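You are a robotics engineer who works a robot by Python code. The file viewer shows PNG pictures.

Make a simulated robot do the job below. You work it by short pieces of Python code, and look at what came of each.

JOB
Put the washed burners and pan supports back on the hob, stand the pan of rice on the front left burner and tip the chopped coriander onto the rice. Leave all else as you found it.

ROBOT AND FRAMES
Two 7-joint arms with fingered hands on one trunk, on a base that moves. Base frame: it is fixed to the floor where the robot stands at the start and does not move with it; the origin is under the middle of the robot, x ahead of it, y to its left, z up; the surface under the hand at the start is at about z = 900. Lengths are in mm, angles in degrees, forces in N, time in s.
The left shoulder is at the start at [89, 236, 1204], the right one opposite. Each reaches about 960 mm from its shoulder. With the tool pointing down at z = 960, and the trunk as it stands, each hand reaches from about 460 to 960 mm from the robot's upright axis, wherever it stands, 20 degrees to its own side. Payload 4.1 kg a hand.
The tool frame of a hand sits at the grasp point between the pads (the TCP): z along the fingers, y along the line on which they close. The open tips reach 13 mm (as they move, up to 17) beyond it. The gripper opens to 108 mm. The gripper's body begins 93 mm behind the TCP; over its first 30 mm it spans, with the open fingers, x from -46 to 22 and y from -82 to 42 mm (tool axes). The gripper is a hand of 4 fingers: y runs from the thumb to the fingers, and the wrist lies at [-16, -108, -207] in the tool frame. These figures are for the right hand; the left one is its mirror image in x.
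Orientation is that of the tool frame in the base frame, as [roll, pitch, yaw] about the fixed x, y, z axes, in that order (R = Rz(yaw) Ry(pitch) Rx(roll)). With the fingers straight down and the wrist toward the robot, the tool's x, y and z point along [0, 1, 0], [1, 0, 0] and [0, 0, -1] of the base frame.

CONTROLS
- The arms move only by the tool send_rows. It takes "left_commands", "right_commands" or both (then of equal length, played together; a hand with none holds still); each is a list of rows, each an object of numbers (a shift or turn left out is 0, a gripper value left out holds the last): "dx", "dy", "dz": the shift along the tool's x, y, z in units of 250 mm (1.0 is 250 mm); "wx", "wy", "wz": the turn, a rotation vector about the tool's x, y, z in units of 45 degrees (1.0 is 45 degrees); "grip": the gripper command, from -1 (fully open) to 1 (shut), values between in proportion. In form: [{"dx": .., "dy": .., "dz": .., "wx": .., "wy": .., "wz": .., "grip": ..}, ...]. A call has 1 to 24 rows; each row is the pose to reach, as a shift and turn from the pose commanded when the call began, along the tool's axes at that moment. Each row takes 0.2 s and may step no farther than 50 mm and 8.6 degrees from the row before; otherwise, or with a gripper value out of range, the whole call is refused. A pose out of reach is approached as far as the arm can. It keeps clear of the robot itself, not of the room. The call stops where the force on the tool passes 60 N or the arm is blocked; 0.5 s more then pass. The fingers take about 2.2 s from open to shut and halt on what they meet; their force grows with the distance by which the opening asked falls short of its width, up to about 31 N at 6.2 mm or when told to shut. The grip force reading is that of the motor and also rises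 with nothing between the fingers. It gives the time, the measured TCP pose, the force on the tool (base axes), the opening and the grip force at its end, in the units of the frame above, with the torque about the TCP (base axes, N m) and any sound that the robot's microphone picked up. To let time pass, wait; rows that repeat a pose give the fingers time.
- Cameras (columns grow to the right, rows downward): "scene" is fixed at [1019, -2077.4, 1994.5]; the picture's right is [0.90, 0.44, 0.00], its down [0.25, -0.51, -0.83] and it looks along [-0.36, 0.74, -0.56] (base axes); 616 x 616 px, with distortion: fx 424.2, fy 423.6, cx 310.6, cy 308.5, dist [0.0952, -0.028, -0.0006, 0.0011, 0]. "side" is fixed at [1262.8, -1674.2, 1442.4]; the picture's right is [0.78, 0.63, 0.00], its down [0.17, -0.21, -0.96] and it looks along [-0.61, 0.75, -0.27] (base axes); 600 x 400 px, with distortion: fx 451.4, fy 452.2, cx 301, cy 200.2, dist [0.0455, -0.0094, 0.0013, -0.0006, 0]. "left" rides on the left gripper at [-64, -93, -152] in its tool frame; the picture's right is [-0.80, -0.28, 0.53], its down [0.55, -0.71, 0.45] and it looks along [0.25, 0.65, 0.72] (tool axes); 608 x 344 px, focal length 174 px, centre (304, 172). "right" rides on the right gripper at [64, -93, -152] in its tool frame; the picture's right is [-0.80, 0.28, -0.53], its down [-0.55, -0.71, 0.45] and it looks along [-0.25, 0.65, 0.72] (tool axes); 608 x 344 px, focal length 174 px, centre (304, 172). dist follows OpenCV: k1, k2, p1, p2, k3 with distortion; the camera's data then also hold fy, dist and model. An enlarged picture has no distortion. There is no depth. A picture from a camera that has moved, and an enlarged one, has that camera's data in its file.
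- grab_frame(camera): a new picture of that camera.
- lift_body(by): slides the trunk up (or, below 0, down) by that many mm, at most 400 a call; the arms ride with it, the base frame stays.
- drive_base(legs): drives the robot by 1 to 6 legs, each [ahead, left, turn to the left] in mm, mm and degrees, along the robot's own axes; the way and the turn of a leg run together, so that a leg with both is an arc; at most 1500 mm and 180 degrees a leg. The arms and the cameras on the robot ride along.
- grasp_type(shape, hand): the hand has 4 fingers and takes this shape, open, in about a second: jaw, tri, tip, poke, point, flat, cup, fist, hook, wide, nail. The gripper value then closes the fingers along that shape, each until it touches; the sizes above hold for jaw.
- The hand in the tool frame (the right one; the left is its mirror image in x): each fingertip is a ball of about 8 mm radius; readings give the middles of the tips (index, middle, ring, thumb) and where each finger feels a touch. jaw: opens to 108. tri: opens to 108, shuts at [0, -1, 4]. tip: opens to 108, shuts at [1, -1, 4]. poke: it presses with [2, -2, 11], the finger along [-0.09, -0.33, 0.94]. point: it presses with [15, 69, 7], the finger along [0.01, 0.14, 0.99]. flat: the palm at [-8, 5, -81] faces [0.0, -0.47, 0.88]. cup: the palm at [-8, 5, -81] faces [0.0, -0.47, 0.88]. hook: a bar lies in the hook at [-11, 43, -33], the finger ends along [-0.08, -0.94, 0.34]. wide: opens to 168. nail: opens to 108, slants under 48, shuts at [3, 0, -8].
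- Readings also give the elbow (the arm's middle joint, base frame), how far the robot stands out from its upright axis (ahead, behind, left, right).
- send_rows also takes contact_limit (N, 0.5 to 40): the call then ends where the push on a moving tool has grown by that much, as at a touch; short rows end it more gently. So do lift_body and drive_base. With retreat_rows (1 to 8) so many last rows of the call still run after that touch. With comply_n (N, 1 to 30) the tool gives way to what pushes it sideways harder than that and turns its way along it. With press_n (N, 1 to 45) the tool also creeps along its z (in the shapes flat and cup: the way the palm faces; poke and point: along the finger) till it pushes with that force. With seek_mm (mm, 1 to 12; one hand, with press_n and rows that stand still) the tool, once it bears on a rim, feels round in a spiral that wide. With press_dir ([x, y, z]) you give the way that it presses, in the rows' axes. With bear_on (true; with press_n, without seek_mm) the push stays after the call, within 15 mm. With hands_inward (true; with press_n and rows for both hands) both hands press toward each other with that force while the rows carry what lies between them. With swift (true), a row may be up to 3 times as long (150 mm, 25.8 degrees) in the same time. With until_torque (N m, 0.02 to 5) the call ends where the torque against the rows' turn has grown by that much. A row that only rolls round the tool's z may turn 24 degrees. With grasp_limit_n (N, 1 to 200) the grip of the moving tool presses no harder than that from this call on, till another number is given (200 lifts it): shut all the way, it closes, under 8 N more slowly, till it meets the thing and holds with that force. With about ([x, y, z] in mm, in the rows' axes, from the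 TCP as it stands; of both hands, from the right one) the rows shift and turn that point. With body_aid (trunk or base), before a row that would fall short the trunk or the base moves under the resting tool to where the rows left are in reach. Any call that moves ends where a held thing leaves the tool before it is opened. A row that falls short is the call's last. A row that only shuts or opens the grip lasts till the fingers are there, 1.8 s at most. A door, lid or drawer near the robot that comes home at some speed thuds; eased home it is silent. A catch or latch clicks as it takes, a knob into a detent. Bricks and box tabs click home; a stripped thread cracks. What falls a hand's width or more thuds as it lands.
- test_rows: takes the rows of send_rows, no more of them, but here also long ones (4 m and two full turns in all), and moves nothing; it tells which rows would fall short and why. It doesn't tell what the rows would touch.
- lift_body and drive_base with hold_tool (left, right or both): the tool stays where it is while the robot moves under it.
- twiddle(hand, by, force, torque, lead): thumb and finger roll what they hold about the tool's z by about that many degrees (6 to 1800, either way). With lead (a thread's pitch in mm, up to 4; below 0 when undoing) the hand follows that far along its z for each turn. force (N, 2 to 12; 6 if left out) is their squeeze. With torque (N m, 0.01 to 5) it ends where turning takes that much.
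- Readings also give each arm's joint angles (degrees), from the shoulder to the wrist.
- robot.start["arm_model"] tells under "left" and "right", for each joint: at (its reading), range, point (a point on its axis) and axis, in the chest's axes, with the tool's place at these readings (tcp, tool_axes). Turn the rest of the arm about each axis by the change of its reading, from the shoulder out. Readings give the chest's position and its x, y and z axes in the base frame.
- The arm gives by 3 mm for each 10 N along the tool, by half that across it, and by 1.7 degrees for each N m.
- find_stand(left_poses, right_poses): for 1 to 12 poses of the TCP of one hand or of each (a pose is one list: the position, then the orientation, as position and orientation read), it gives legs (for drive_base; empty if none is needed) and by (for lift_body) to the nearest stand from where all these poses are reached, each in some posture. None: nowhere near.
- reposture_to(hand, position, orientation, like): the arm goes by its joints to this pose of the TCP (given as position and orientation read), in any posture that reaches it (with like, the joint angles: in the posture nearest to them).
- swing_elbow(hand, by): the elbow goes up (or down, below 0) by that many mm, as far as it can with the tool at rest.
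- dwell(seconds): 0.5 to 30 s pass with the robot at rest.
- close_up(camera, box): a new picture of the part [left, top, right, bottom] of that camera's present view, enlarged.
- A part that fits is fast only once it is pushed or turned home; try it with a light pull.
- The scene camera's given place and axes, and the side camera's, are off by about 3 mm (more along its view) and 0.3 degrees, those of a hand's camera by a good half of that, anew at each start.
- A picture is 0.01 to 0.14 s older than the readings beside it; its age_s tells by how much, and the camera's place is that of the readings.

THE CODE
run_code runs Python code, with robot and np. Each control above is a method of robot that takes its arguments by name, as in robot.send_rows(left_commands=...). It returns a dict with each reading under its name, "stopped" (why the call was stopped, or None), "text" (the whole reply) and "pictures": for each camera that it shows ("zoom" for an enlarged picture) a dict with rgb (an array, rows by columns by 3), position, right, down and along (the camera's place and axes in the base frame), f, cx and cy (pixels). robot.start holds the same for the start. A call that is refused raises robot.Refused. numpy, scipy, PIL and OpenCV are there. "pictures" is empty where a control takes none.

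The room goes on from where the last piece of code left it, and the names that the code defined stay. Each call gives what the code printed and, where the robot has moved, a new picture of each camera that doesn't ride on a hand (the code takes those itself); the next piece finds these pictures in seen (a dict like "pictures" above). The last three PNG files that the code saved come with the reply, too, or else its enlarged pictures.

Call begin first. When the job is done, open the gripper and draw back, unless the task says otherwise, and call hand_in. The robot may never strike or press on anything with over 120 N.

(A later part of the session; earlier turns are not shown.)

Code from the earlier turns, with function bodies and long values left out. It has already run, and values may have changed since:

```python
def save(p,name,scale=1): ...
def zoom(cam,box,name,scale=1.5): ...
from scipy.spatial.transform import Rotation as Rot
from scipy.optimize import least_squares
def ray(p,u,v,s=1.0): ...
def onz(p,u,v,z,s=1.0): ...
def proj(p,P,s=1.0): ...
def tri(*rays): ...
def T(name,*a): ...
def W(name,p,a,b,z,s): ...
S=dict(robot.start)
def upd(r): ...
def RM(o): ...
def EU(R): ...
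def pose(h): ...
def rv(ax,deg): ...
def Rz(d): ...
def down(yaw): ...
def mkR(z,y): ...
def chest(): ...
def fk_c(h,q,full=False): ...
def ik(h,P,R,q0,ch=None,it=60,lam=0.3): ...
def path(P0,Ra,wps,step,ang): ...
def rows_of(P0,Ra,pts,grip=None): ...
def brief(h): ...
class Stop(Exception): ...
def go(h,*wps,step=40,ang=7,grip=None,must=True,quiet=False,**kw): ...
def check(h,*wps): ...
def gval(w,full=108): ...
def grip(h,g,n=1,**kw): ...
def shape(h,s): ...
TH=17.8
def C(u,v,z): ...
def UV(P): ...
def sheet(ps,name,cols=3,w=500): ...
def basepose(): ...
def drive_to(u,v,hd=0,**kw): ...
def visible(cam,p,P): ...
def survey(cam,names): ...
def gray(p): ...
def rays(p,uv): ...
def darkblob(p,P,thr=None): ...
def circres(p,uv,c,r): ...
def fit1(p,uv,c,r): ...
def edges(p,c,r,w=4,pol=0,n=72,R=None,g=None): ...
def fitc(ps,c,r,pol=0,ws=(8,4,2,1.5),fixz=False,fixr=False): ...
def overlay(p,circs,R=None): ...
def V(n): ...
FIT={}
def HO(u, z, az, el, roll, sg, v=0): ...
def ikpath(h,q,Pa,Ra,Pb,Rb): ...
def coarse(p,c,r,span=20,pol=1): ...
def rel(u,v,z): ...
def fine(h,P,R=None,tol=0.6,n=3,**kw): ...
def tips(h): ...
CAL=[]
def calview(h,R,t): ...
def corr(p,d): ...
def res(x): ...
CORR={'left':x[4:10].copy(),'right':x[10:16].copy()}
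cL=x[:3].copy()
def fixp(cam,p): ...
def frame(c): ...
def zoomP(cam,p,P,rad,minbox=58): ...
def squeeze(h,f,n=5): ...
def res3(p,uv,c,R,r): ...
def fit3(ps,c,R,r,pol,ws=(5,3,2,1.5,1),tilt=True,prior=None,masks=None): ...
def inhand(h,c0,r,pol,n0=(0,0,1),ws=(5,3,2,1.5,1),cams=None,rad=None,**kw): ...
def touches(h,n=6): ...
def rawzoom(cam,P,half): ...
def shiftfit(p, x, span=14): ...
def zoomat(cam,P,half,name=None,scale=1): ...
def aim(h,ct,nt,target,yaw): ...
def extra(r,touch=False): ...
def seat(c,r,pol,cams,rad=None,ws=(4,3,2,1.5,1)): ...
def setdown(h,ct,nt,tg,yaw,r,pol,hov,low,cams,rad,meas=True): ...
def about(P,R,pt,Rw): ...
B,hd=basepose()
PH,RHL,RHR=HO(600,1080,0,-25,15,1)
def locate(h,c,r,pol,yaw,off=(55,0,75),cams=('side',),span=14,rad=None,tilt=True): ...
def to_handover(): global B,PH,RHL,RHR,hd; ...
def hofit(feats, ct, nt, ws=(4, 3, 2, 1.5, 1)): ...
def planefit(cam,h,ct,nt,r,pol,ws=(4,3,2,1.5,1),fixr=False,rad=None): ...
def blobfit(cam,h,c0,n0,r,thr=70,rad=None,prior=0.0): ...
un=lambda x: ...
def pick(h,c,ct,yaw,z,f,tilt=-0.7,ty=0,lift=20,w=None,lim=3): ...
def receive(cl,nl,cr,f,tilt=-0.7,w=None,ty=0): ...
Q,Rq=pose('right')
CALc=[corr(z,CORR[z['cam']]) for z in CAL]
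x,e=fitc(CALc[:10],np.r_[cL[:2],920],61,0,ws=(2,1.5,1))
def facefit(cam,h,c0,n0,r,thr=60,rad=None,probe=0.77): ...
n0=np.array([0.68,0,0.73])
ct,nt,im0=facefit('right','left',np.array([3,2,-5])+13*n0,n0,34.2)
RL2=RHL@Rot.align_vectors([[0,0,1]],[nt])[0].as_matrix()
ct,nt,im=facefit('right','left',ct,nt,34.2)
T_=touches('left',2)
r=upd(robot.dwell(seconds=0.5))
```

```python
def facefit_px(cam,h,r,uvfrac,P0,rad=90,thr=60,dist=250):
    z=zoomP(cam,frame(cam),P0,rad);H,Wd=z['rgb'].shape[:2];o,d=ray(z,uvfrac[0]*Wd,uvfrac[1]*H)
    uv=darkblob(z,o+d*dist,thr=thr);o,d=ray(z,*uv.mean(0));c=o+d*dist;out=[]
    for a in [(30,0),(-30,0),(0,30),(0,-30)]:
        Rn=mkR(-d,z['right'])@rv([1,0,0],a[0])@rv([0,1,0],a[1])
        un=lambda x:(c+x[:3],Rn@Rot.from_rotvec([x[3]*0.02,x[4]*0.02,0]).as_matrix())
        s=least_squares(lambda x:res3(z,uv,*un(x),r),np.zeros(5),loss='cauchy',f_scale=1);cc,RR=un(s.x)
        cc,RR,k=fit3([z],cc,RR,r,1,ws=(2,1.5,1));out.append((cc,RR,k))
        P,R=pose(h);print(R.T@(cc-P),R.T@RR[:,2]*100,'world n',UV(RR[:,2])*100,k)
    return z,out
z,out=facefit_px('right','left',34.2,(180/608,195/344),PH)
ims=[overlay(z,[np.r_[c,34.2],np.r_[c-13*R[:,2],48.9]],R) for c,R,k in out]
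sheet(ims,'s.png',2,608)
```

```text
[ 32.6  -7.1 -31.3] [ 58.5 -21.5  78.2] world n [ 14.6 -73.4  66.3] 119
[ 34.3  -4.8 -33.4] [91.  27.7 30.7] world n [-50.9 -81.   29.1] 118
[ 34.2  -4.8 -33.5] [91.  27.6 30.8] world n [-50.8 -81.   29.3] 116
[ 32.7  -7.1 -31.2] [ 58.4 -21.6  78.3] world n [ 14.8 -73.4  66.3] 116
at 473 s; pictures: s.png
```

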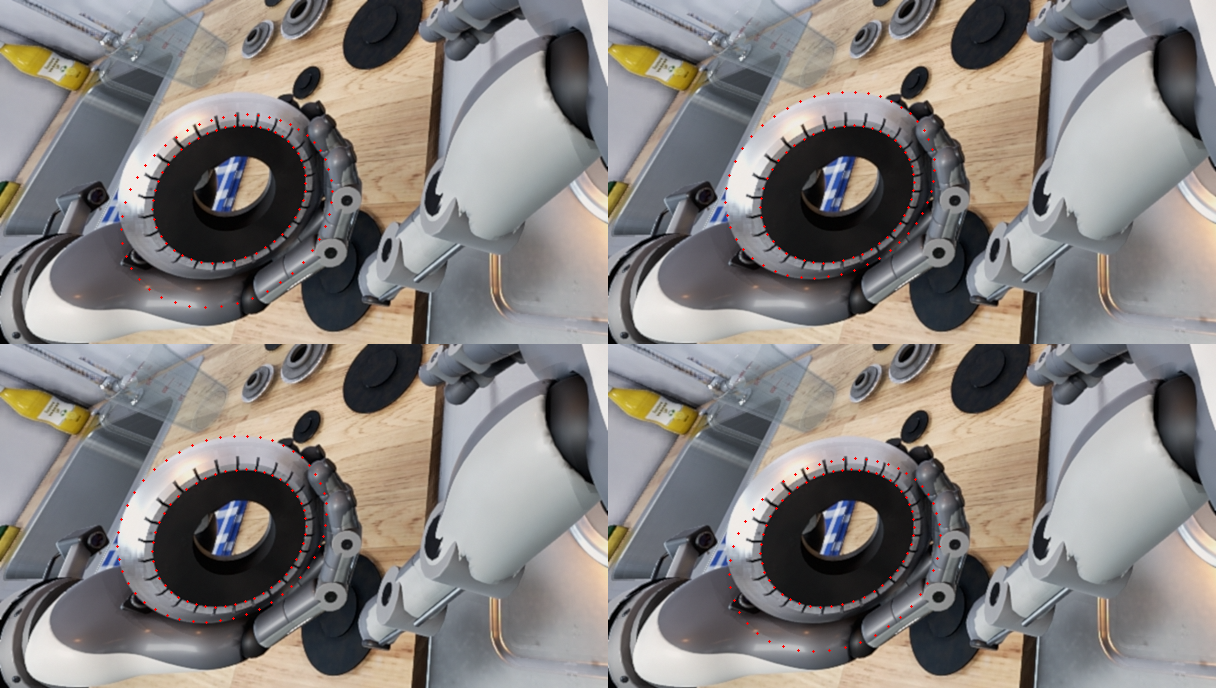

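```python
c,Rn,k=out[1];P,R=pose('left');ct=R.T@(c-P);nt=R.T@Rn[:,2];n=Rn[:,2]
e1=-R[:,1]+n*(R[:,1]@n);e1/=np.linalg.norm(e1);e2=R[:,2]-n*(R[:,2]@n);e2-=e1*(e2@e1);e2/=np.linalg.norm(e2);print(UV(e1),UV(e2))
d=np.cos(np.radians(50))*e1+np.sin(np.radians(50))*e2
Rr=mkR(-n,d);Pr=c+d*33-n*12+Rr[:,0]*1
print(ikpath('right',S['right_joint angles'],*pose('right'),Pr,Rr))
check('right',(Pr+n*90,Rr),(Pr,Rr))
grip('right',gval(44))
go('right',(Pr+n*90-Rr[:,0]*30,Rr),step=25);brief('right');print(UV(S['right_elbow']))
T_=touches('left',1)
ct,nt,im=facefit('right','left',ct,nt,34.2)
sheet([im,zoomat('side',PH,200)],'s.png',2,608)
```

```text
[0.1 0.3 1. ] [ 0.9 -0.5  0.1]
(array([  19.4,   12.4,  -11.8,  121.3, -153.5,   35. , -138.9]), np.float64(0.0012426064756553144), np.float64(10.48057627131979), array([[  96. , -616. , 1219.7],
       [ 125.4, -683.4, 1220.9],
       [ 168.5, -693.4, 1114.9],
       [ 293.9, -698.9,  876. ],
       [ 366.7, -636.3,  930.1],
       [ 422.6, -476.4, 1091.4],
       [ 457.4, -434.9, 1100.9]]))
every row is in reach
right fingertips at the last pose, as now bent (base frame): [[581.0, -266.0, 1163.0], [593.0, -274.0, 1150.0], [538.0, -341.0, 1110.0], [501.0, -277.0, 1069.0]]
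right P [ 537.7 -369.2 1121.7] O [113.2 -42.4 149.3] F [ 0.6 -0.2 -0.2] T [-0.01, -0.04, -0.01] w 44.9 gf 0.1 q [  19   41  -15  133 -164   32 -102]
[  57.9 -927.5  956.9]
touch [None, array([ 12.2,  29.4, -47.4]), None, None]
face [ 51.8  -3.7 -35.4] [88.4 21.8 41.4] inl 62
at 477 s; pictures: scene, side, s.png
```

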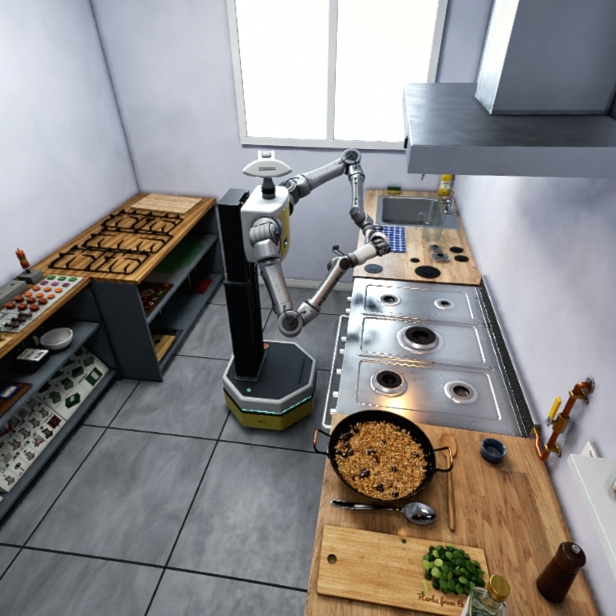

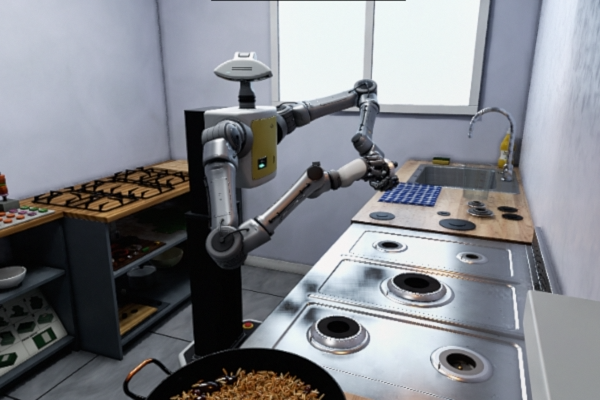

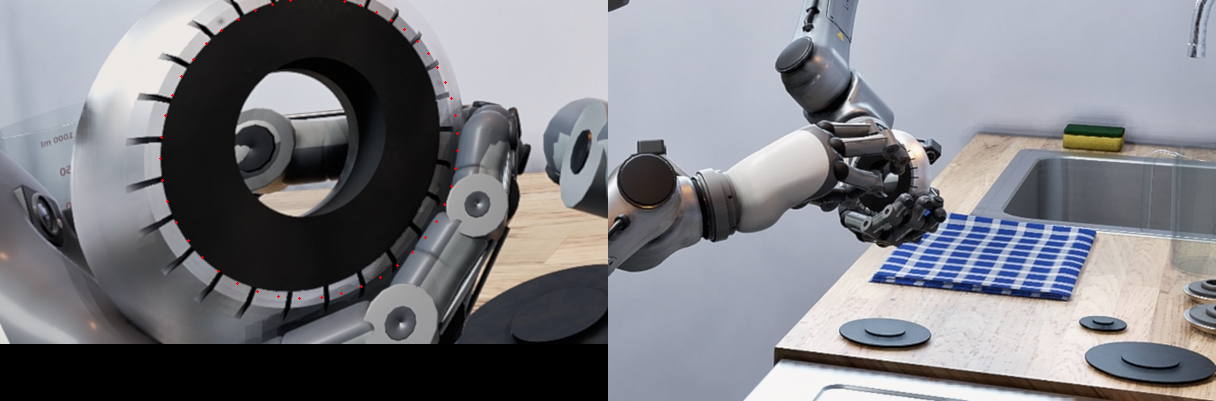

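```python
brief('left');print(S['left_fingertips'])
P,R=pose('left');c0=P+R@np.array([34.3,-4.8,-33.4])
z=zoomP('right',frame('right'),c0,70)
best=[]
for dx in (0,4):
  for dz in (0,-5):
    cc,RR,k=fit3([z],c0+R@[dx,0,dz],R@mkR([0.91,0.277,0.307],[0,1,0]),34.2,1,ws=(6,4,3,2,1.5,1));best.append((k,cc,RR));print(k,R.T@(cc-P),R.T@RR[:,2]*100)
k,c,Rn=max(best,key=lambda b:b[0])
sheet([overlay(z,[np.r_[c,34.2],np.r_[c-13*Rn[:,2],48.9]],Rn),zoomP('left',frame('left'),c,70)],'s.png',2,608)
```

```text
left P [ 560.7 -282.7 1083.3] O [ -73.1  -29.4 -127.4] F [ 0.1  0.4 -0.9] T [0.01, -0.05, 0.03] w 0.0 gf 14.9 q [  99   60 -109  128  144   22  164]
[[-8.7, 7.7, 5.7], [9.8, 5.2, 3.8], [27.8, 10.7, -0.3], [-3.3, 0.3, 1.3]]
61 [ 51.4  -3.8 -35.4] [88.5 22.4 40.9]
55 [ 52.2  -3.4 -35.4] [87.8 21.3 42.8]
58 [ 51.3  -3.9 -35.4] [88.8 21.9 40.3]
58 [ 52.5  -3.3 -35.4] [87.6 22.  43. ]
at 477 s; pictures: s.png
```

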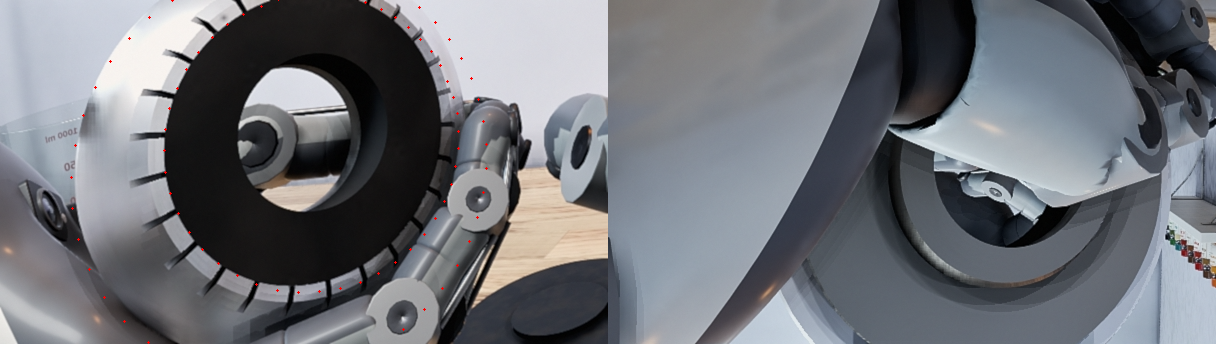

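```python
def zoomS(cam,P,rad,minbox=40):
    p=frame(cam);dirs=np.array([[np.cos(a)*np.cos(b),np.sin(a)*np.cos(b),np.sin(b)] for a in np.linspace(0,6.28,12) for b in(-1.4,-0.7,0,0.7,1.4)])
    uv=proj(p,P+dirs*rad);H,Wd=p['rgb'].shape[:2];lo=uv.min(0);hi=uv.max(0);c=(lo+hi)/2;hw=np.maximum((hi-lo)/2,minbox/2)
    box=[int(max(0,c[0]-hw[0])),int(max(0,c[1]-hw[1])),int(min(Wd,c[0]+hw[0])),int(min(H,c[1]+hw[1]))]
    return fixp(cam,robot.close_up(camera=cam,box=box)['pictures']['zoom'])
def facefit(cam,h,c0,n0,r,thr=60,rad=None,probe=0.77,fine_=True):
    P,R=pose(h);c=P+R@np.array(c0,float);Rn=R@mkR(n0,[0,1,0]);z=zoomS(cam,c,rad or r+20)
    uv=darkblob(z,c+Rn[:,0]*r*probe,thr=thr)
    un=lambda x:(c+x[:3],Rn@Rot.from_rotvec([x[3]*0.02,x[4]*0.02,0]).as_matrix())
    x=np.zeros(5)
    for fs in(3,1,0.4): x=least_squares(lambda x:np.r_[res3(z,uv,*un(x),r),x*0.03],x,loss='cauchy',f_scale=fs).x
    c,Rn=un(x)
    c,Rn,k=fit3([z],c,Rn,r,1,ws=(1.5,1));ct=R.T@(c-P);nt=R.T@Rn[:,2];print('face',ct,nt*100,'inl',k)
    return ct,nt,overlay(z,[np.r_[c,r]],Rn)
ct,nt,im=facefit('right','left',[36,0,-35],[0.91,0.277,0.307],34.2,thr=45,rad=58)
print('world n',UV(pose('left')[1]@nt))
sheet([im],'s.png',1,608)
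```

```text
face [ 69.1   4.7 -41.6] [70.  63.2 33.4] inl 49
world n [-0.4 -0.9 -0.1]
at 477 s; pictures: s.png
```

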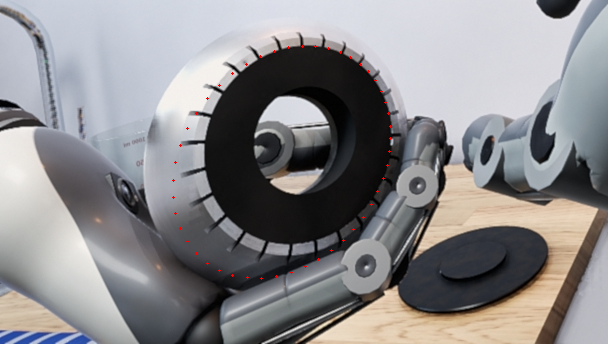

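```python
def seedfit(z,uv,c,Rn,r):
    uv=np.array(uv,float);un=lambda x:(c+x[:3],Rn@Rot.from_rotvec([x[3]*0.02,x[4]*0.02,0]).as_matrix())
    s=least_squares(lambda x:np.r_[res3(z,uv,*un(x),r),x*0.02],np.zeros(5));cc,RR=un(s.x)
    return fit3([z],cc,RR,r,1,ws=(2,1.5,1))
P,R=pose('left');c0=P+R@np.array([36,0,-35.]);z=zoomS('right',c0,58)
c,Rn,k=seedfit(z,[(305,47),(391,115),(387,160),(350,218),(290,243),(240,230),(206,170),(215,115),(255,65),(360,62)],c0,R@mkR([0.91,0.277,0.307],[0,1,0]),34.2)
ct=R.T@(c-P);nt=R.T@Rn[:,2];print(ct,nt*100,k,UV(Rn[:,2])*100)
sheet([overlay(z,[np.r_[c,34.2],np.r_[c-13*Rn[:,2],48.9],np.r_[c-23.3*Rn[:,2],18.45]],Rn)],'s.png',1,900)
```

```text
[ 41.5  -8.7 -37.3] [83.  38.9 39.9] 117 [-41.5 -89.1  18.5]
at 477 s; pictures: s.png
```

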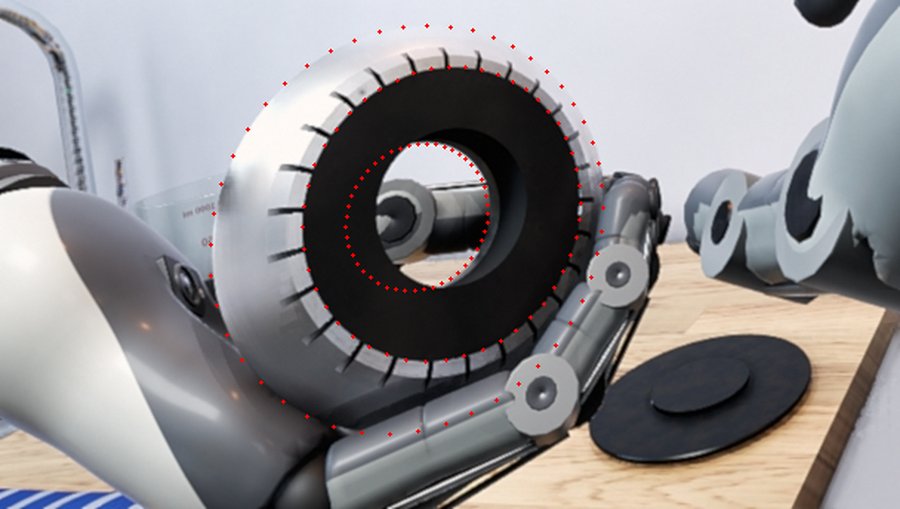

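```python
def ringpose(c,n,d,rad,deep,tilt):
    R0_=mkR(-n,d);Rr=R0_@rv([1,0,0],tilt);return c+d*rad-n*deep+R0_[:,0]*1.5,Rr
n=Rn[:,2];e1=np.array([0,0,1.])-n*n[2];e1/=np.linalg.norm(e1);e2=np.cross(n,e1);e2*=np.sign(e2@C(1,0,0))
d=np.cos(np.radians(55))*e1+np.sin(np.radians(55))*e2
Pr,Rr=ringpose(c,n,d,33.3,10.5,3.5)
check('right',(Pr+n*50,Rr),(Pr,Rr))
go('right',(Pr+n*45,Rr),step=15);fine('right',Pr+n*30,Rr);brief('right')
P,R=pose('left');z=zoomS('right',c,58);cc,RR,k=fit3([z],c,Rn,34.2,1,ws=(2,1.5,1),tilt=False);print(cc-c,k)
im=overlay(z,[np.r_[c,34.2]],Rn)
r=go('right',(Pr,Rr),step=2,contact_limit=1.0,must=False);extra(r,1);brief('right');print('left to go',Rr.T@(Pr-pose('right')[0]))
sheet([im,zoomS('right',c,58),zoomS('left',c,58),zoomat('side',c,90)],'s.png',2,608)
```

```text
every row is in reach
right fingertips at the last pose, as now bent (base frame): [[558.0, -272.0, 1143.0], [568.0, -276.0, 1128.0], [541.0, -344.0, 1107.0], [514.0, -279.0, 1100.0]]
right P [ 532.6 -308.4 1123.5] O [111.1 -53.5 159. ] F [-0.7  0.6 -0.2] T [-0.01, 0.03, -0.04] w 44.9 gf 0.0 q [  23   30  -17  124 -149   30 -113]
[0.  2.1 0.7] 104
  > left_touch: [-, [12.7, 29.2, -46.5], -, -]
right P [ 536.3 -276.8 1121.2] O [111.9 -53.7 157.6] F [ 0.1  0.7 -0.6] T [-0.02, -0.01, -0.01] w 44.9 gf 0.2 q [  24   23  -17  121 -151   32 -118]
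left to go [-1.3 -1.7 -1.4]
at 485 s; pictures: scene, side, s.png
```

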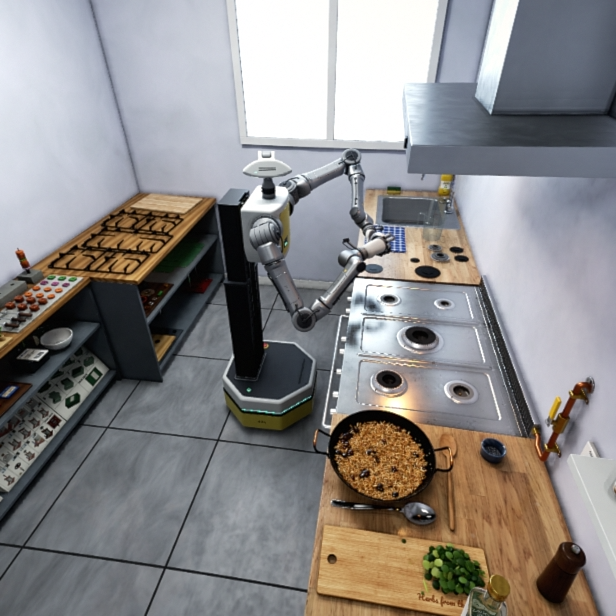

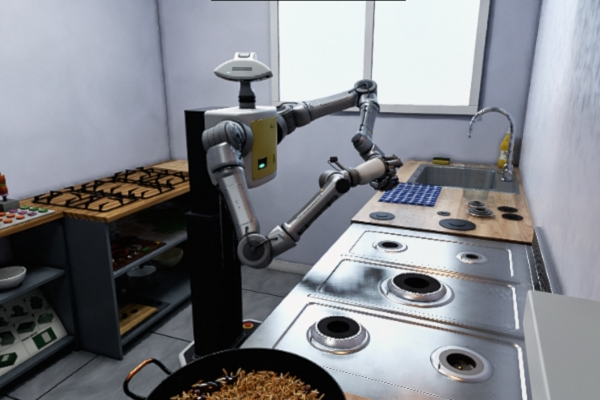

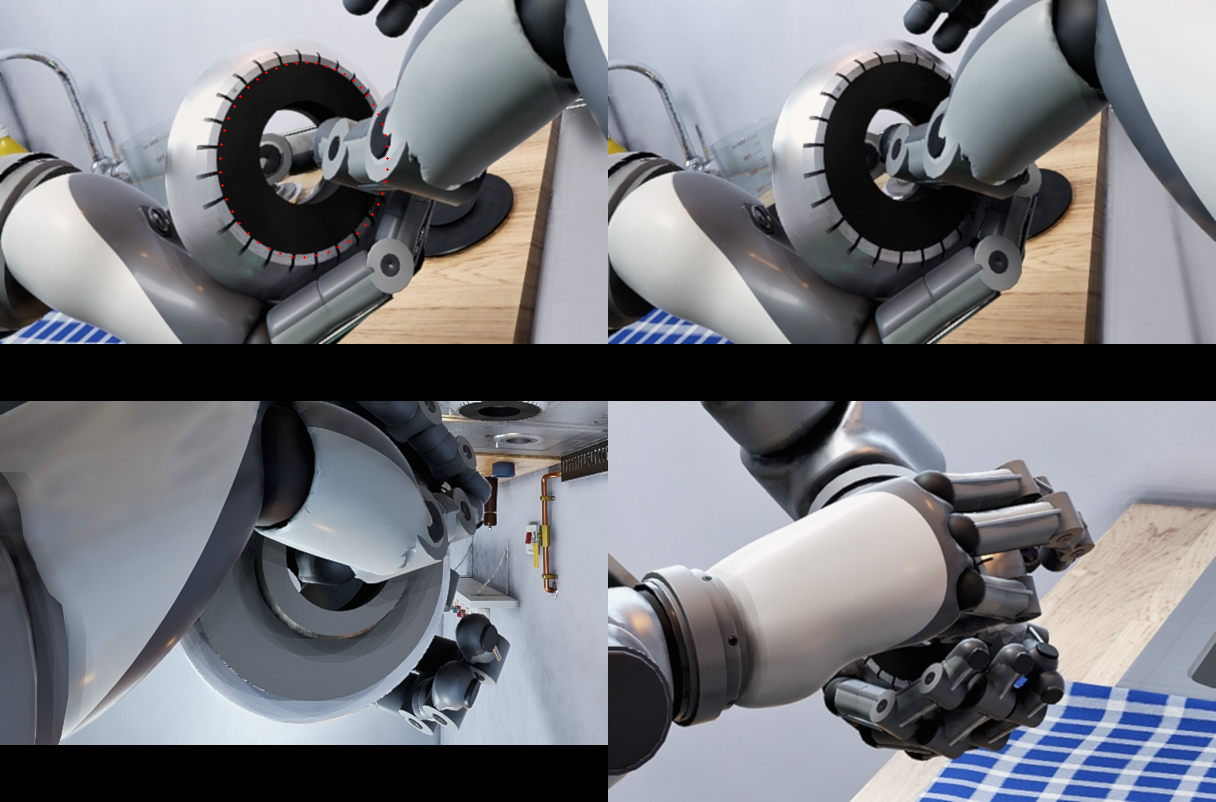

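```python
squeeze('right',5);T_=touches('right',2);brief('right');T_=touches('left',1)
sheet([zoomS('right',c,58),zoomS('left',c,58)],'s.png',2,608)
```

```text
stopped in row 1 (left hand): the held thing left the tool; the commanded pose is now the measured one
squeeze 3 w 8.3 gf 4.3 F [0.1, -0.3, -0.3] tips [[8.8, 10.9, 3.9], [-9.4, 7.7, 3.6], [-27.2, -5.8, -66.5], [0.3, -14.2, 3.1]] touch ['right_touch: [[9.4, 16.3, -17.9], [-10.8, 12.8, -7.6], -, [1.5, -13.4, -12.2]]']
touch [array([  9.7,  15.3, -19.2]), None, None, array([  2. , -13.1, -12.6])]
right P [ 536.3 -276.8 1121. ] O [112.  -53.8 157.6] F [-1.   0.4 -0.3] T [0.0, 0.02, 0.01] w 9.4 gf 4.8 q [  24   23  -17  121 -151   32 -118]
touch [None, None, None, None]
at 491 s; pictures: scene, side, s.png
```

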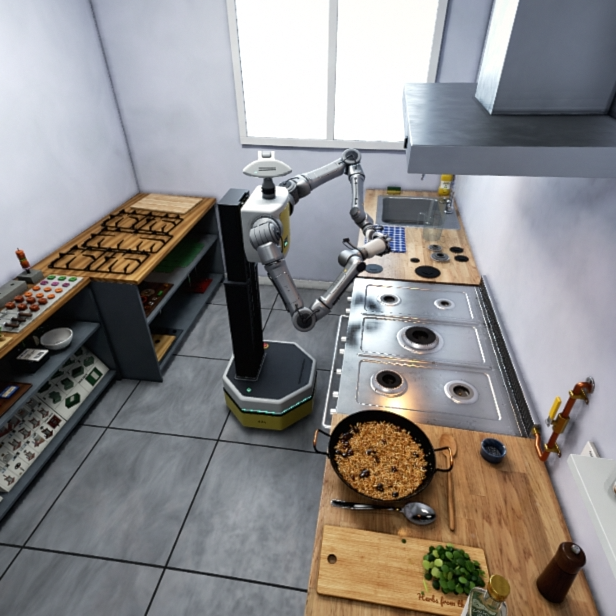

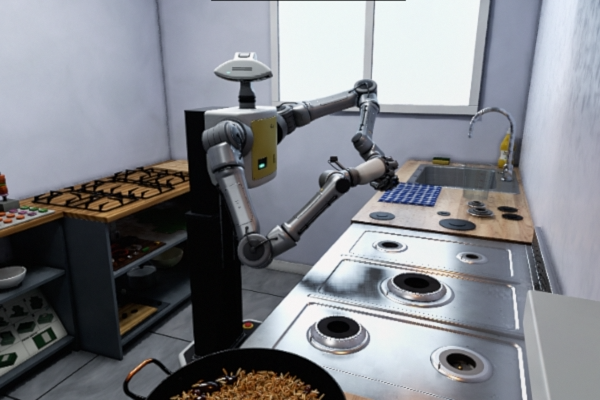

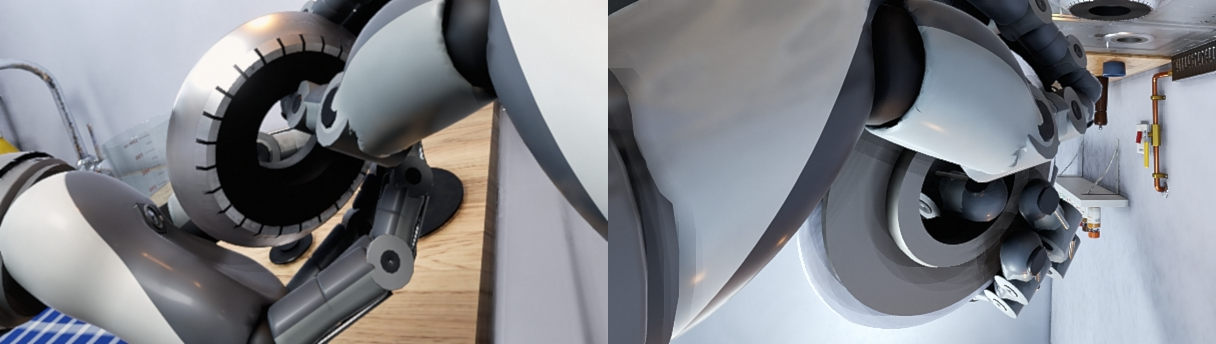

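```python
Q,Rq=pose('right')
r=go('right',(Q+n*25+e1*8,None),step=2.5,contact_limit=1.5,must=False);extra(r,1)
if not r['stopped']:
    r=go('right',(Q+n*80+e1*15,None),step=8,must=False)
    T_=touches('right',2);brief('right')
    Q,Rq=pose('right');c0=Q+Rq@np.array([0,-35,0.]);z=zoomS('right',c0,60)
    sheet([z,zoomS('left',c0,70)],'s.png',2,608)
```

```text
> left_touch: [-, -, [27.9, 4.9, -2.9], -]
  > right_touch: [[8.8, 14.0, -18.2], [-8.4, 2.6, -1.5], -, [1.9, -13.1, -14.0]]
touch [array([ 10. ,  14. , -18.9]), array([-6.7,  0.9,  3.7]), None, array([  1.8, -12.9, -13.6])]
right P [ 527.1 -353.1 1151. ] O [112.  -53.8 157.6] F [ 0.1 -0.3 -1.2] T [-0.01, -0.03, 0.0] w 6.2 gf 5.6 q [  20   34  -10  128 -142   33 -115]
at 496 s; pictures: scene, side, s.png
```

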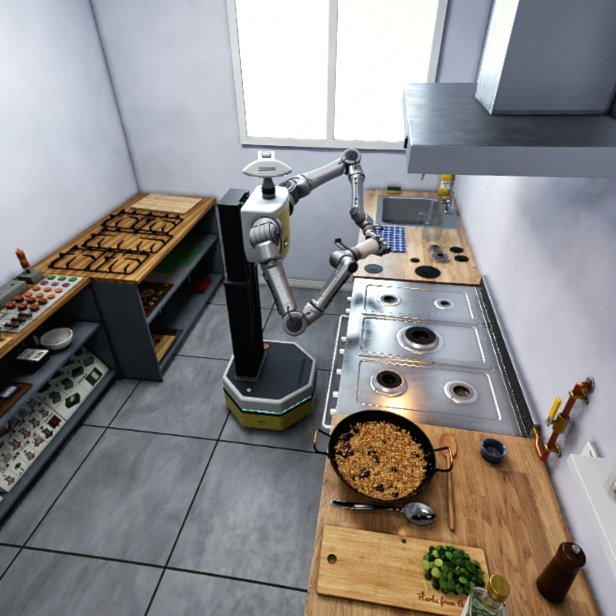

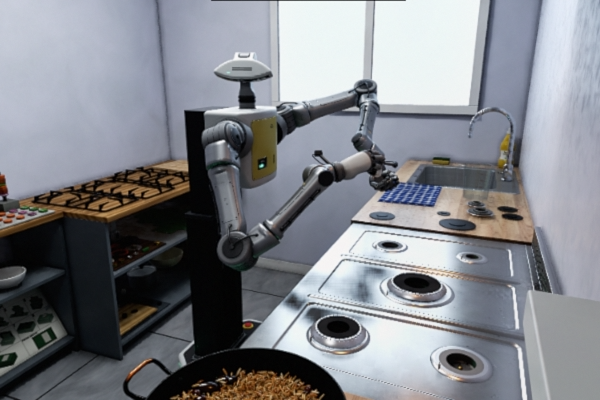

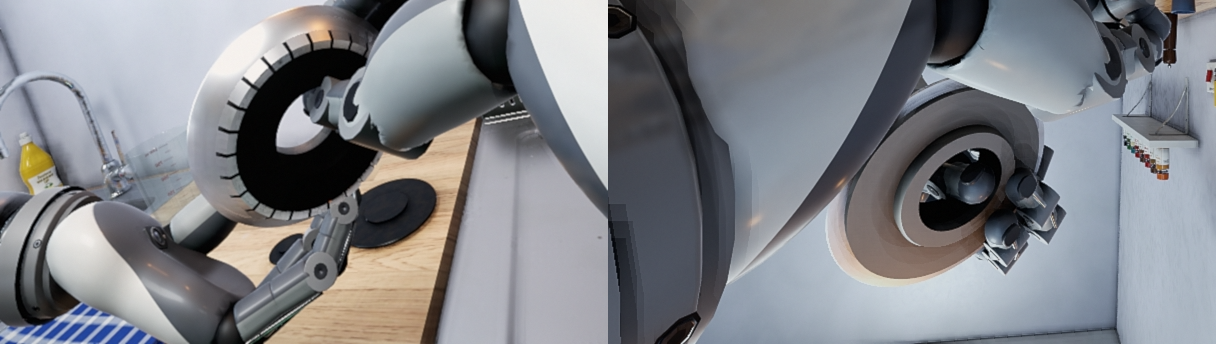

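```python
Q,Rq=pose('right')
c,Rn,k=seedfit(z,[(237,160),(250,105),(290,68),(340,52),(362,57),(368,162),(330,195),(280,208),(248,195)],Q+Rq@[0,-25,0],Rq@mkR([0,0.6,0.8],[0,1,0]),34.2)
cr=Rq.T@(c-Q);nr=Rq.T@Rn[:,2];print(cr,nr*100,k)
im=overlay(z,[np.r_[c,34.2],np.r_[c+13*Rn[:,2],48.9]],Rn)
P,R=pose('left')
go('left',(P+C(0,90,0),None),step=20)
go('left',(rel(560,260,1100),RHL),step=30,ang=6);brief('left')
go('left',(rel(520,380,1120),down(hd-20)));brief('left')
go('right',(C(500,-330,1090),down(hd+10)),step=25,ang=5);brief('right');print(UV(S['right_elbow']))
T_=touches('right',1)
sheet([im,zoomat('side',pose('right')[0],90)],'s.png',2,608)
```

```text
[  0.2 -29.   -5.5] [29.  51.7 80.5] 94
left P [ 428.4  -60.4 1100.6] O [ -64.1  -13.4 -168.4] F [0.  0.2 0.1] T [-0.01, -0.02, 0.02] w 0.0 gf 15.2 q [ 30  67 -18  95 149 -81 119]
left P [ 356.4   41.8 1121. ] O [-179.8   -0.1   87.6] F [-0.1 -0.1 -0.5] T [-0.02, -0.03, 0.01] w 0.0 gf 15.0 q [ 20  85   1 133  82 -75  31]
right P [ 575.6 -160.6 1088.4] O [-179.8    0.   118.1] F [-0.7 -0.3 -0.3] T [-0.02, -0.08, -0.01] w 6.4 gf 5.3 q [  80   16  -42   78 -139   95 -130]
[ 308.3 -667.5 1185.5]
touch [array([ 10.1,  14. , -19.7]), array([-6.9,  0.5,  2.8]), None, array([  0.4, -12.9, -14.6])]
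at 510 s; pictures: scene, side, s.png
```

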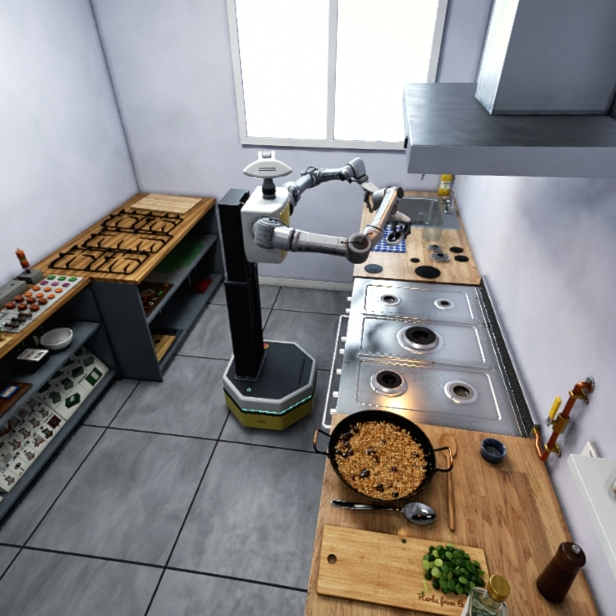

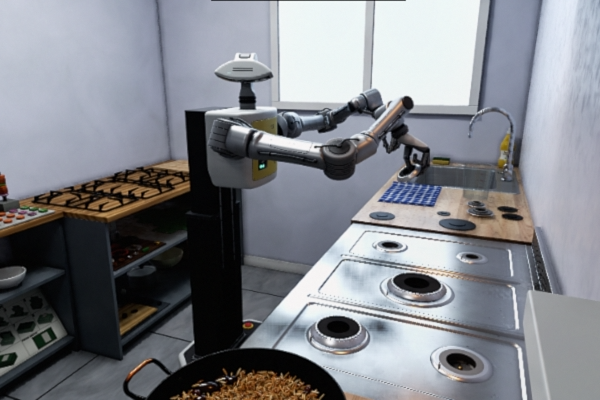

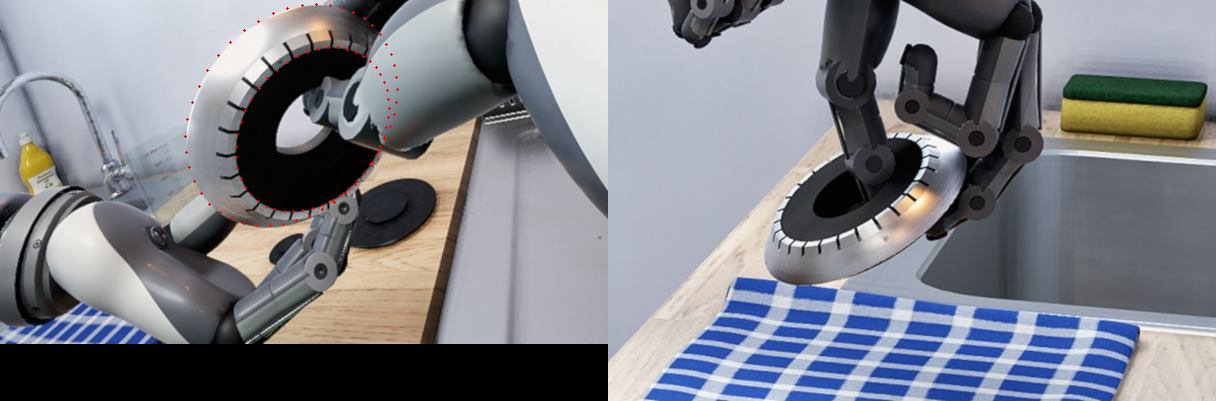

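```python
nm=np.array([0,0,1.])*0.3+nr*0.7;nm/=np.linalg.norm(nm)
P,R=aim('right',cr,nm,C(490,-270,965),hd+10)
go('right',(P,R),step=20,ang=5);brief('right')
r=go('right',(P-[0,0,45],R),step=2,contact_limit=1.5,must=False);extra(r,1)
a=zoomat('side',C(490,-270,930),80)
for w in (14,22,30,40,46): grip('right',gval(w))
brief('right');T_=touches('right',1)
b=zoomat('side',C(490,-270,930),80)
sheet([a,b],'s.png',2,600)
```

```text
right P [574.4 -94.7 949.2] O [-157.5   12.5  119.9] F [ 0.4  0.7 -0.8] T [-0.03, -0.01, -0.01] w 6.7 gf 4.8 q [  93  -14  -16    9 -165   82 -157]
  > stopped in row 13 (right hand): the force on the tool changed by as much as was asked; the commanded pose now lies on the row's line, as far along as the tool got
  > right_touch: [[9.9, 14.2, -19.1], [-7.6, 0.6, 3.1], -, [3.7, -13.9, -16.9]]
  > stopped in row 13 (right hand): the force on the tool changed by as much as was asked; the commanded pose now lies on the row's line, as far along as the tool got
right P [574.2 -93.5 936.2] O [-157.8   11.8  120.4] F [ 0.  -0.6  5. ] T [0.1, -0.08, 0.03] w 47.4 gf 0.1 q [  92  -14  -19    9 -163   81 -157]
touch [array([13.7, 33.9, 12.8]), None, None, None]
at 523 s; pictures: scene, side, s.png
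```

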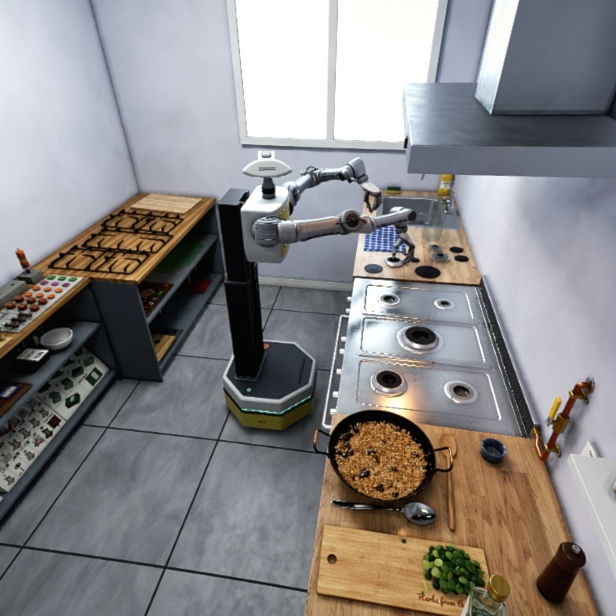

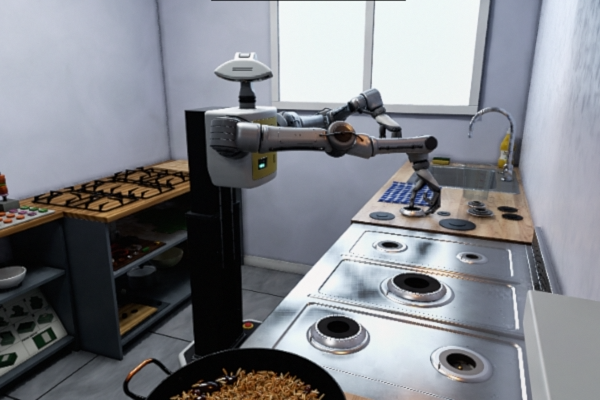

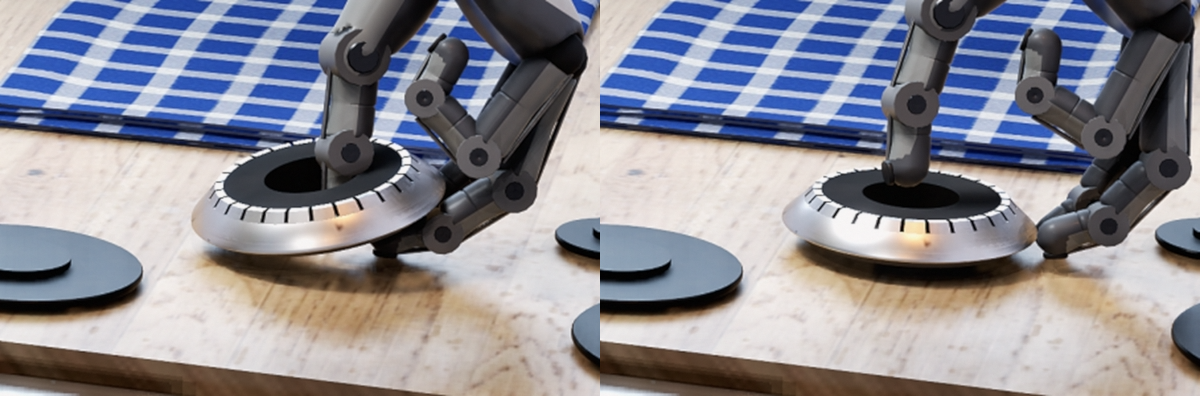

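```python
Q,Rq=pose('right')
go('right',(Q+C(4,0,40),None),step=6)
go('right',(C(450,-400,1080),down(hd+10)),(rel(500,-350,1130),down(hd+5)));brief('right')
shape('left','tri');grip('left',-1,grasp_limit_n=8)
go('left',(C(470,-200,1060),down(TH-20)))
c,im=locate('left',C(485,-270,933.3),34.2,1,TH-20,rad=55,span=20)
def pick2(h,c,ct,yaw,z,f,tilt=-1.0,ty=0,lift=20,w=None,up=0.0):
    # down till the tips touch, then stay just on the surface
    R0_=down(yaw);R=R0_@rv([1,0,0],tilt)@rv([0,1,0],ty);P=np.r_[c[:2],0]-R0_@np.array([ct[0],ct[1],0.])
    go(h,(P+[0,0,z+45],R),step=25)
    if w is not None: grip(h,w)
    go(h,(P+[0,0,z+22],R),step=12);fine(h,P+[0,0,z+22],R)
    r=go(h,(P+[0,0,z-6],R),step=2,contact_limit=2,must=False,quiet=True);extra(r,1)
    if pose(h)[0][2]>z+5: brief(h);raise Stop('early touch')
    if up: upd(robot.send_rows(**{h+'_commands':[{'dz':-up/250}]}))
    brief(h);print('ball z',tips(h)[:,2])
    squeeze(h,f);print('ball z',tips(h)[:,2])
    r=go(h,(pose(h)[0]+[0,0,lift],None),step=2.5,must=False);brief(h)
    return touches(h,2)
T_=pick2('left',c,(3.4,0),TH-20,922,8,up=-0.8)
ch,nh,im2=inhand('left',[3.4,0,-11],34.2,1,cams=['left','side','scene'],rad=65,ws=(3,2,1.5,1))
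sheet(im+im2,'s.png',2,500)
```

```text
right P [ 558.  -659.6 1131.1] O [-180.    -0.2  112.7] F [ 0.8 -0.1 -0.2] T [-0.01, 0.0, 0.01] w 46.6 gf 0.1 q [  36   94  -13  120  -96   75 -143]
one view [ 492.3 -263.3  933.3] 68.3 0.05
  > stopped in row 13 (left hand): the force on the tool changed by as much as was asked; the commanded pose now lies on the row's line, as far along as the tool got
left P [ 549.6 -104.2  921.2] O [178.6   0.   87.6] F [0.1 0.5 3.5] T [0.02, -0.13, 0.02] w 104.1 gf 0.0 q [ 41  47 -43 115  39 -74  42]
ball z [918.7 918.4 981.3 918.1]
squeeze 1 w 94.8 gf 7.9 F [-0.7, 0.6, 5.3] tips [[-9.1, 56.4, 6.7], [9.4, 54.1, 4.0], [28.0, -7.2, -62.8], [6.3, -53.0, 2.7]] touch ['left_touch: [[-8.5, 49.3, 3.7], [9.7, 50.1, 6.3], -, [4.2, -52.4, 3.3]]']
ball z [915.3 917.9 983.7 917.4]
left P [ 550.2 -105.2  940.3] O [178.9   0.1  87.6] F [ 0.3  0.2 -1.2] T [0.03, 0.0, 0.04] w 94.2 gf 7.9 q [ 43  48 -42 116  41 -76  42]
touch [array([-7.7, 49.1,  3.1]), array([ 9.2, 48.6,  2. ]), None, array([  4.8, -46.9,   0.1])]
inhand left [  2.3   1.7 -11.2] tilt [ 1.9 -1.4] inl 138
at 548 s; pictures: scene, side, s.png
```

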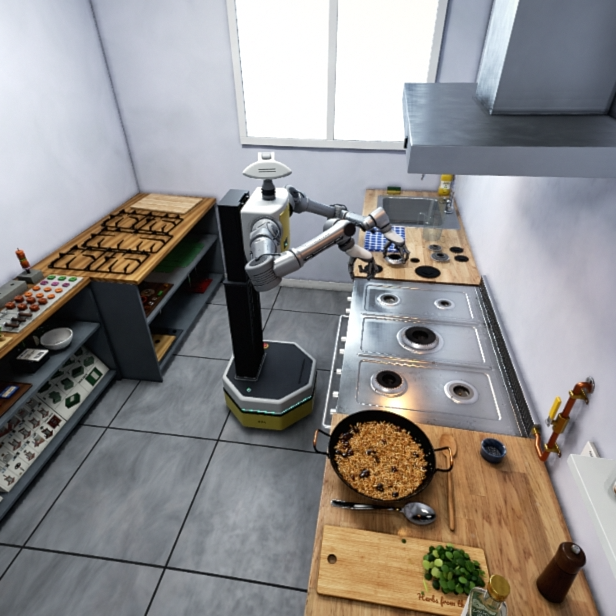

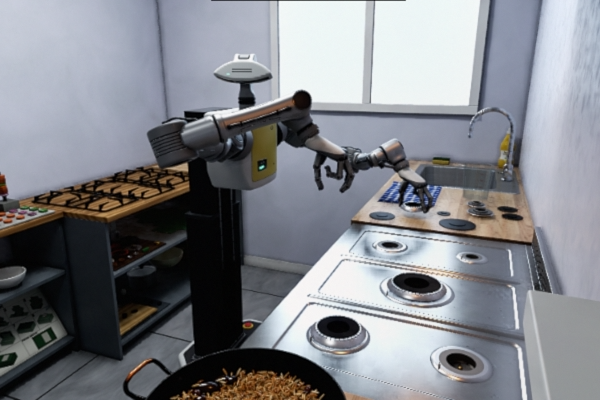

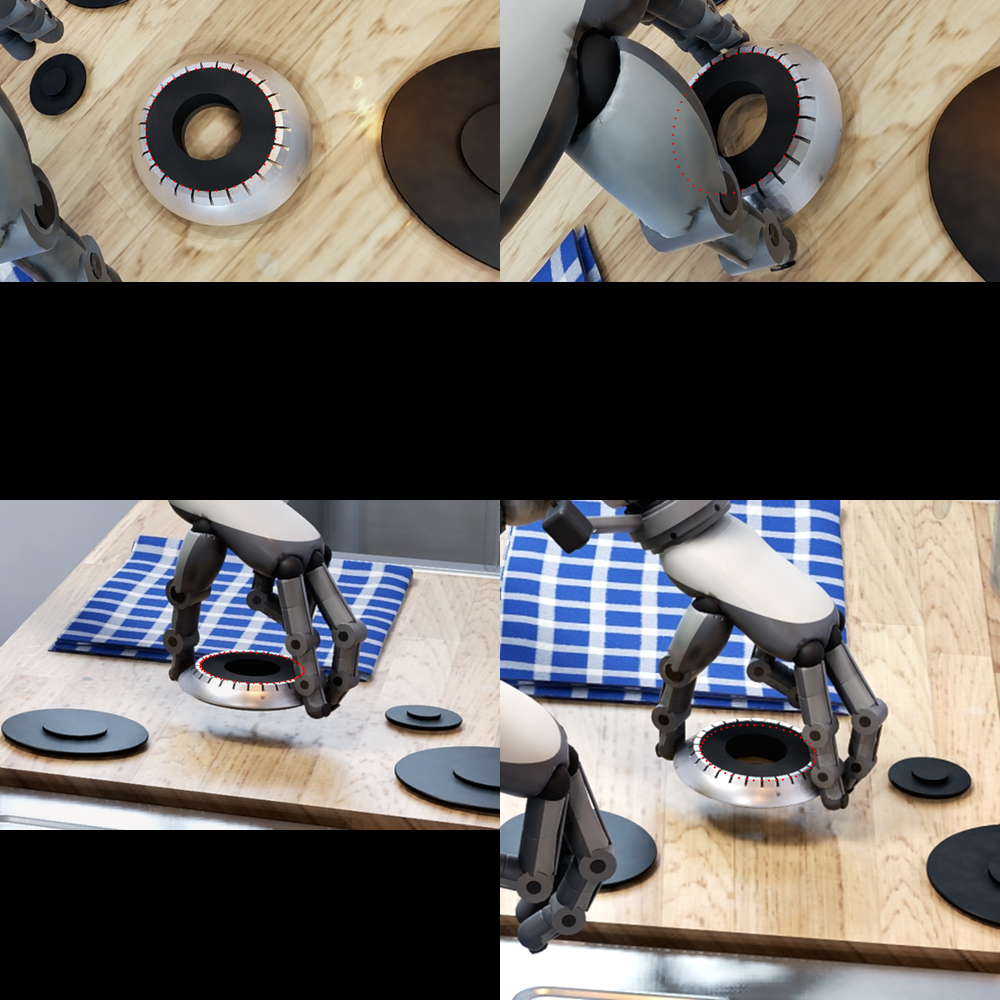

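```python
go('right',(rel(480,-450,1150),down(hd)))
go('left',(pose('left')[0]+[0,0,30],None),step=10)
tg=FIT['FL'][:3].copy();tg[2]=903
ch,nh,e,im=setdown('left',ch,nh,tg,TH-40,34.2,1,31,12,['left','side'],65)
T_=touches('left',1)
def release(h,g,tg,r,yaw,key,cams=('side',),dz=16,rad=None):
    grip(h,g,2)
    go(h,(pose(h)[0]+[0,0,36],None),step=6)
    R=down(yaw);sg=-1 if h=='left' else 1
    go(h,(tg+[0,0,dz]-R@np.array([sg*55,0,75.]),R))
    c,im=seat(tg+[0,0,dz],r,1,[h]+list(cams),rad or r+32);print('off',c-tg);FIT[key]=c;return im
if e[2]<21: im+=release('left',-1,tg,34.2,TH-40,'topFL')
sheet(im,'s.png',2,500)
```

```text
inhand left [ -1.8   1.7 -13.6] tilt [ 4.7 -2.1] inl 32
err [-0.5  0.1 28.4]
  > stopped in row 5 (left hand): the force on the tool changed by as much as was asked; the commanded pose now lies on the row's line, as far along as the tool got
left P [ 626.7 -423.4  913.8] O [177.7   4.6  67.5] F [0.8 0.5 1. ] T [-0.02, 0.06, -0.01] w 82.0 gf 8.2 q [ 57  15 -58  96  37 -71  41]
rel [ 0.8 -0.8 24.5]
inhand left [ -4.5   3.6 -14. ] tilt [10.1  0.1] inl 25
rel [ 1.5 -4.  25.2] tilt [4.3 4.3]
touch [array([-8.7, 48.9,  0.2]), array([ 5.1, 49.5, -7.1]), None, array([  2.8, -44.9, -13.8])]
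at 564 s; pictures: scene, side, s.png
```

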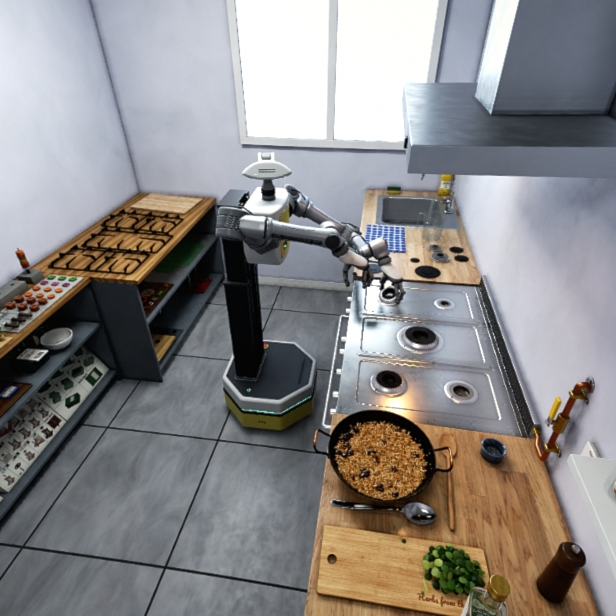

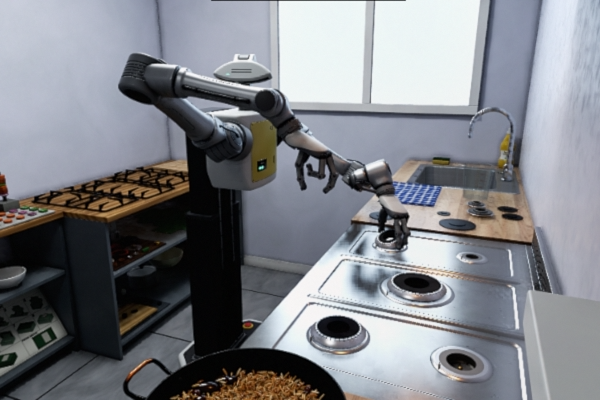

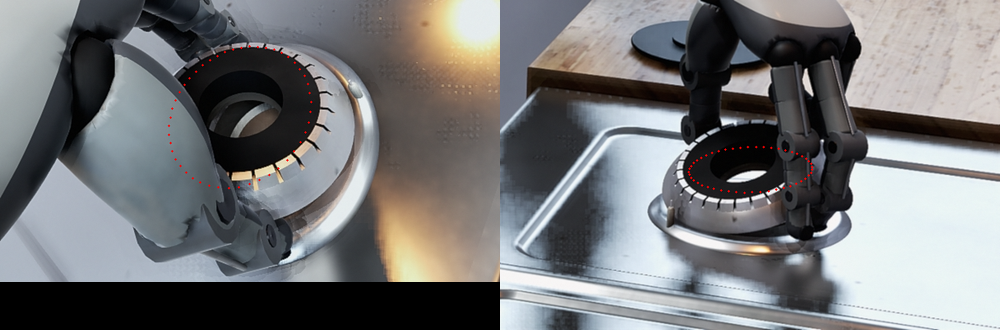

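```python
def multifit(h,zs,r,starts,ws=(6,4,3,2,1.5,1)):
    P,R=pose(h);out=[]
    for c0,n0 in starts:
        cc,RR,k=fit3(zs,P+R@np.array(c0,float),R@mkR(n0,[0,1,0]),r,1,ws=ws);out.append((k,cc,RR))
    out.sort(key=lambda o:-o[0]);k,cc,RR=out[0];ct=R.T@(cc-P);nt=R.T@RR[:,2]
    print('multi',ct,nt*100,'inl',[int(o[0]) for o in out[:5]]);return ct,nt,[overlay(z,[np.r_[cc,r],np.r_[cc+13*RR[:,2],r+14.7]],RR) for z in zs]
P,R=pose('left');zs=[zoomS('left',P+R@[0,0,-15],60),zoomat('side',P+R@[0,0,-15],60)]
st=[]
for a in(0.3,0.45,0.6):
  for b in(-0.2,-0.1,0):
    n_=np.array([a,b,1.]);n_/=np.linalg.norm(n_);st.append((np.array([3,2,-8.5])-13*n_,n_))
ch,nh,im=multifit('left',zs,34.2,st)
print(P+R@ch-tg,(P+R@(ch+23.3*nh))-tg)
sheet(im,'s.png',2,600)
```

```text
multi [-10.1   2.9 -19.2] [ 45.9 -10.9  88.2] inl [169, 168, 168, 166, 166]
[-1.2 -8.5 31. ] [0.6 0.4 9.5]
at 564 s; pictures: s.png
```

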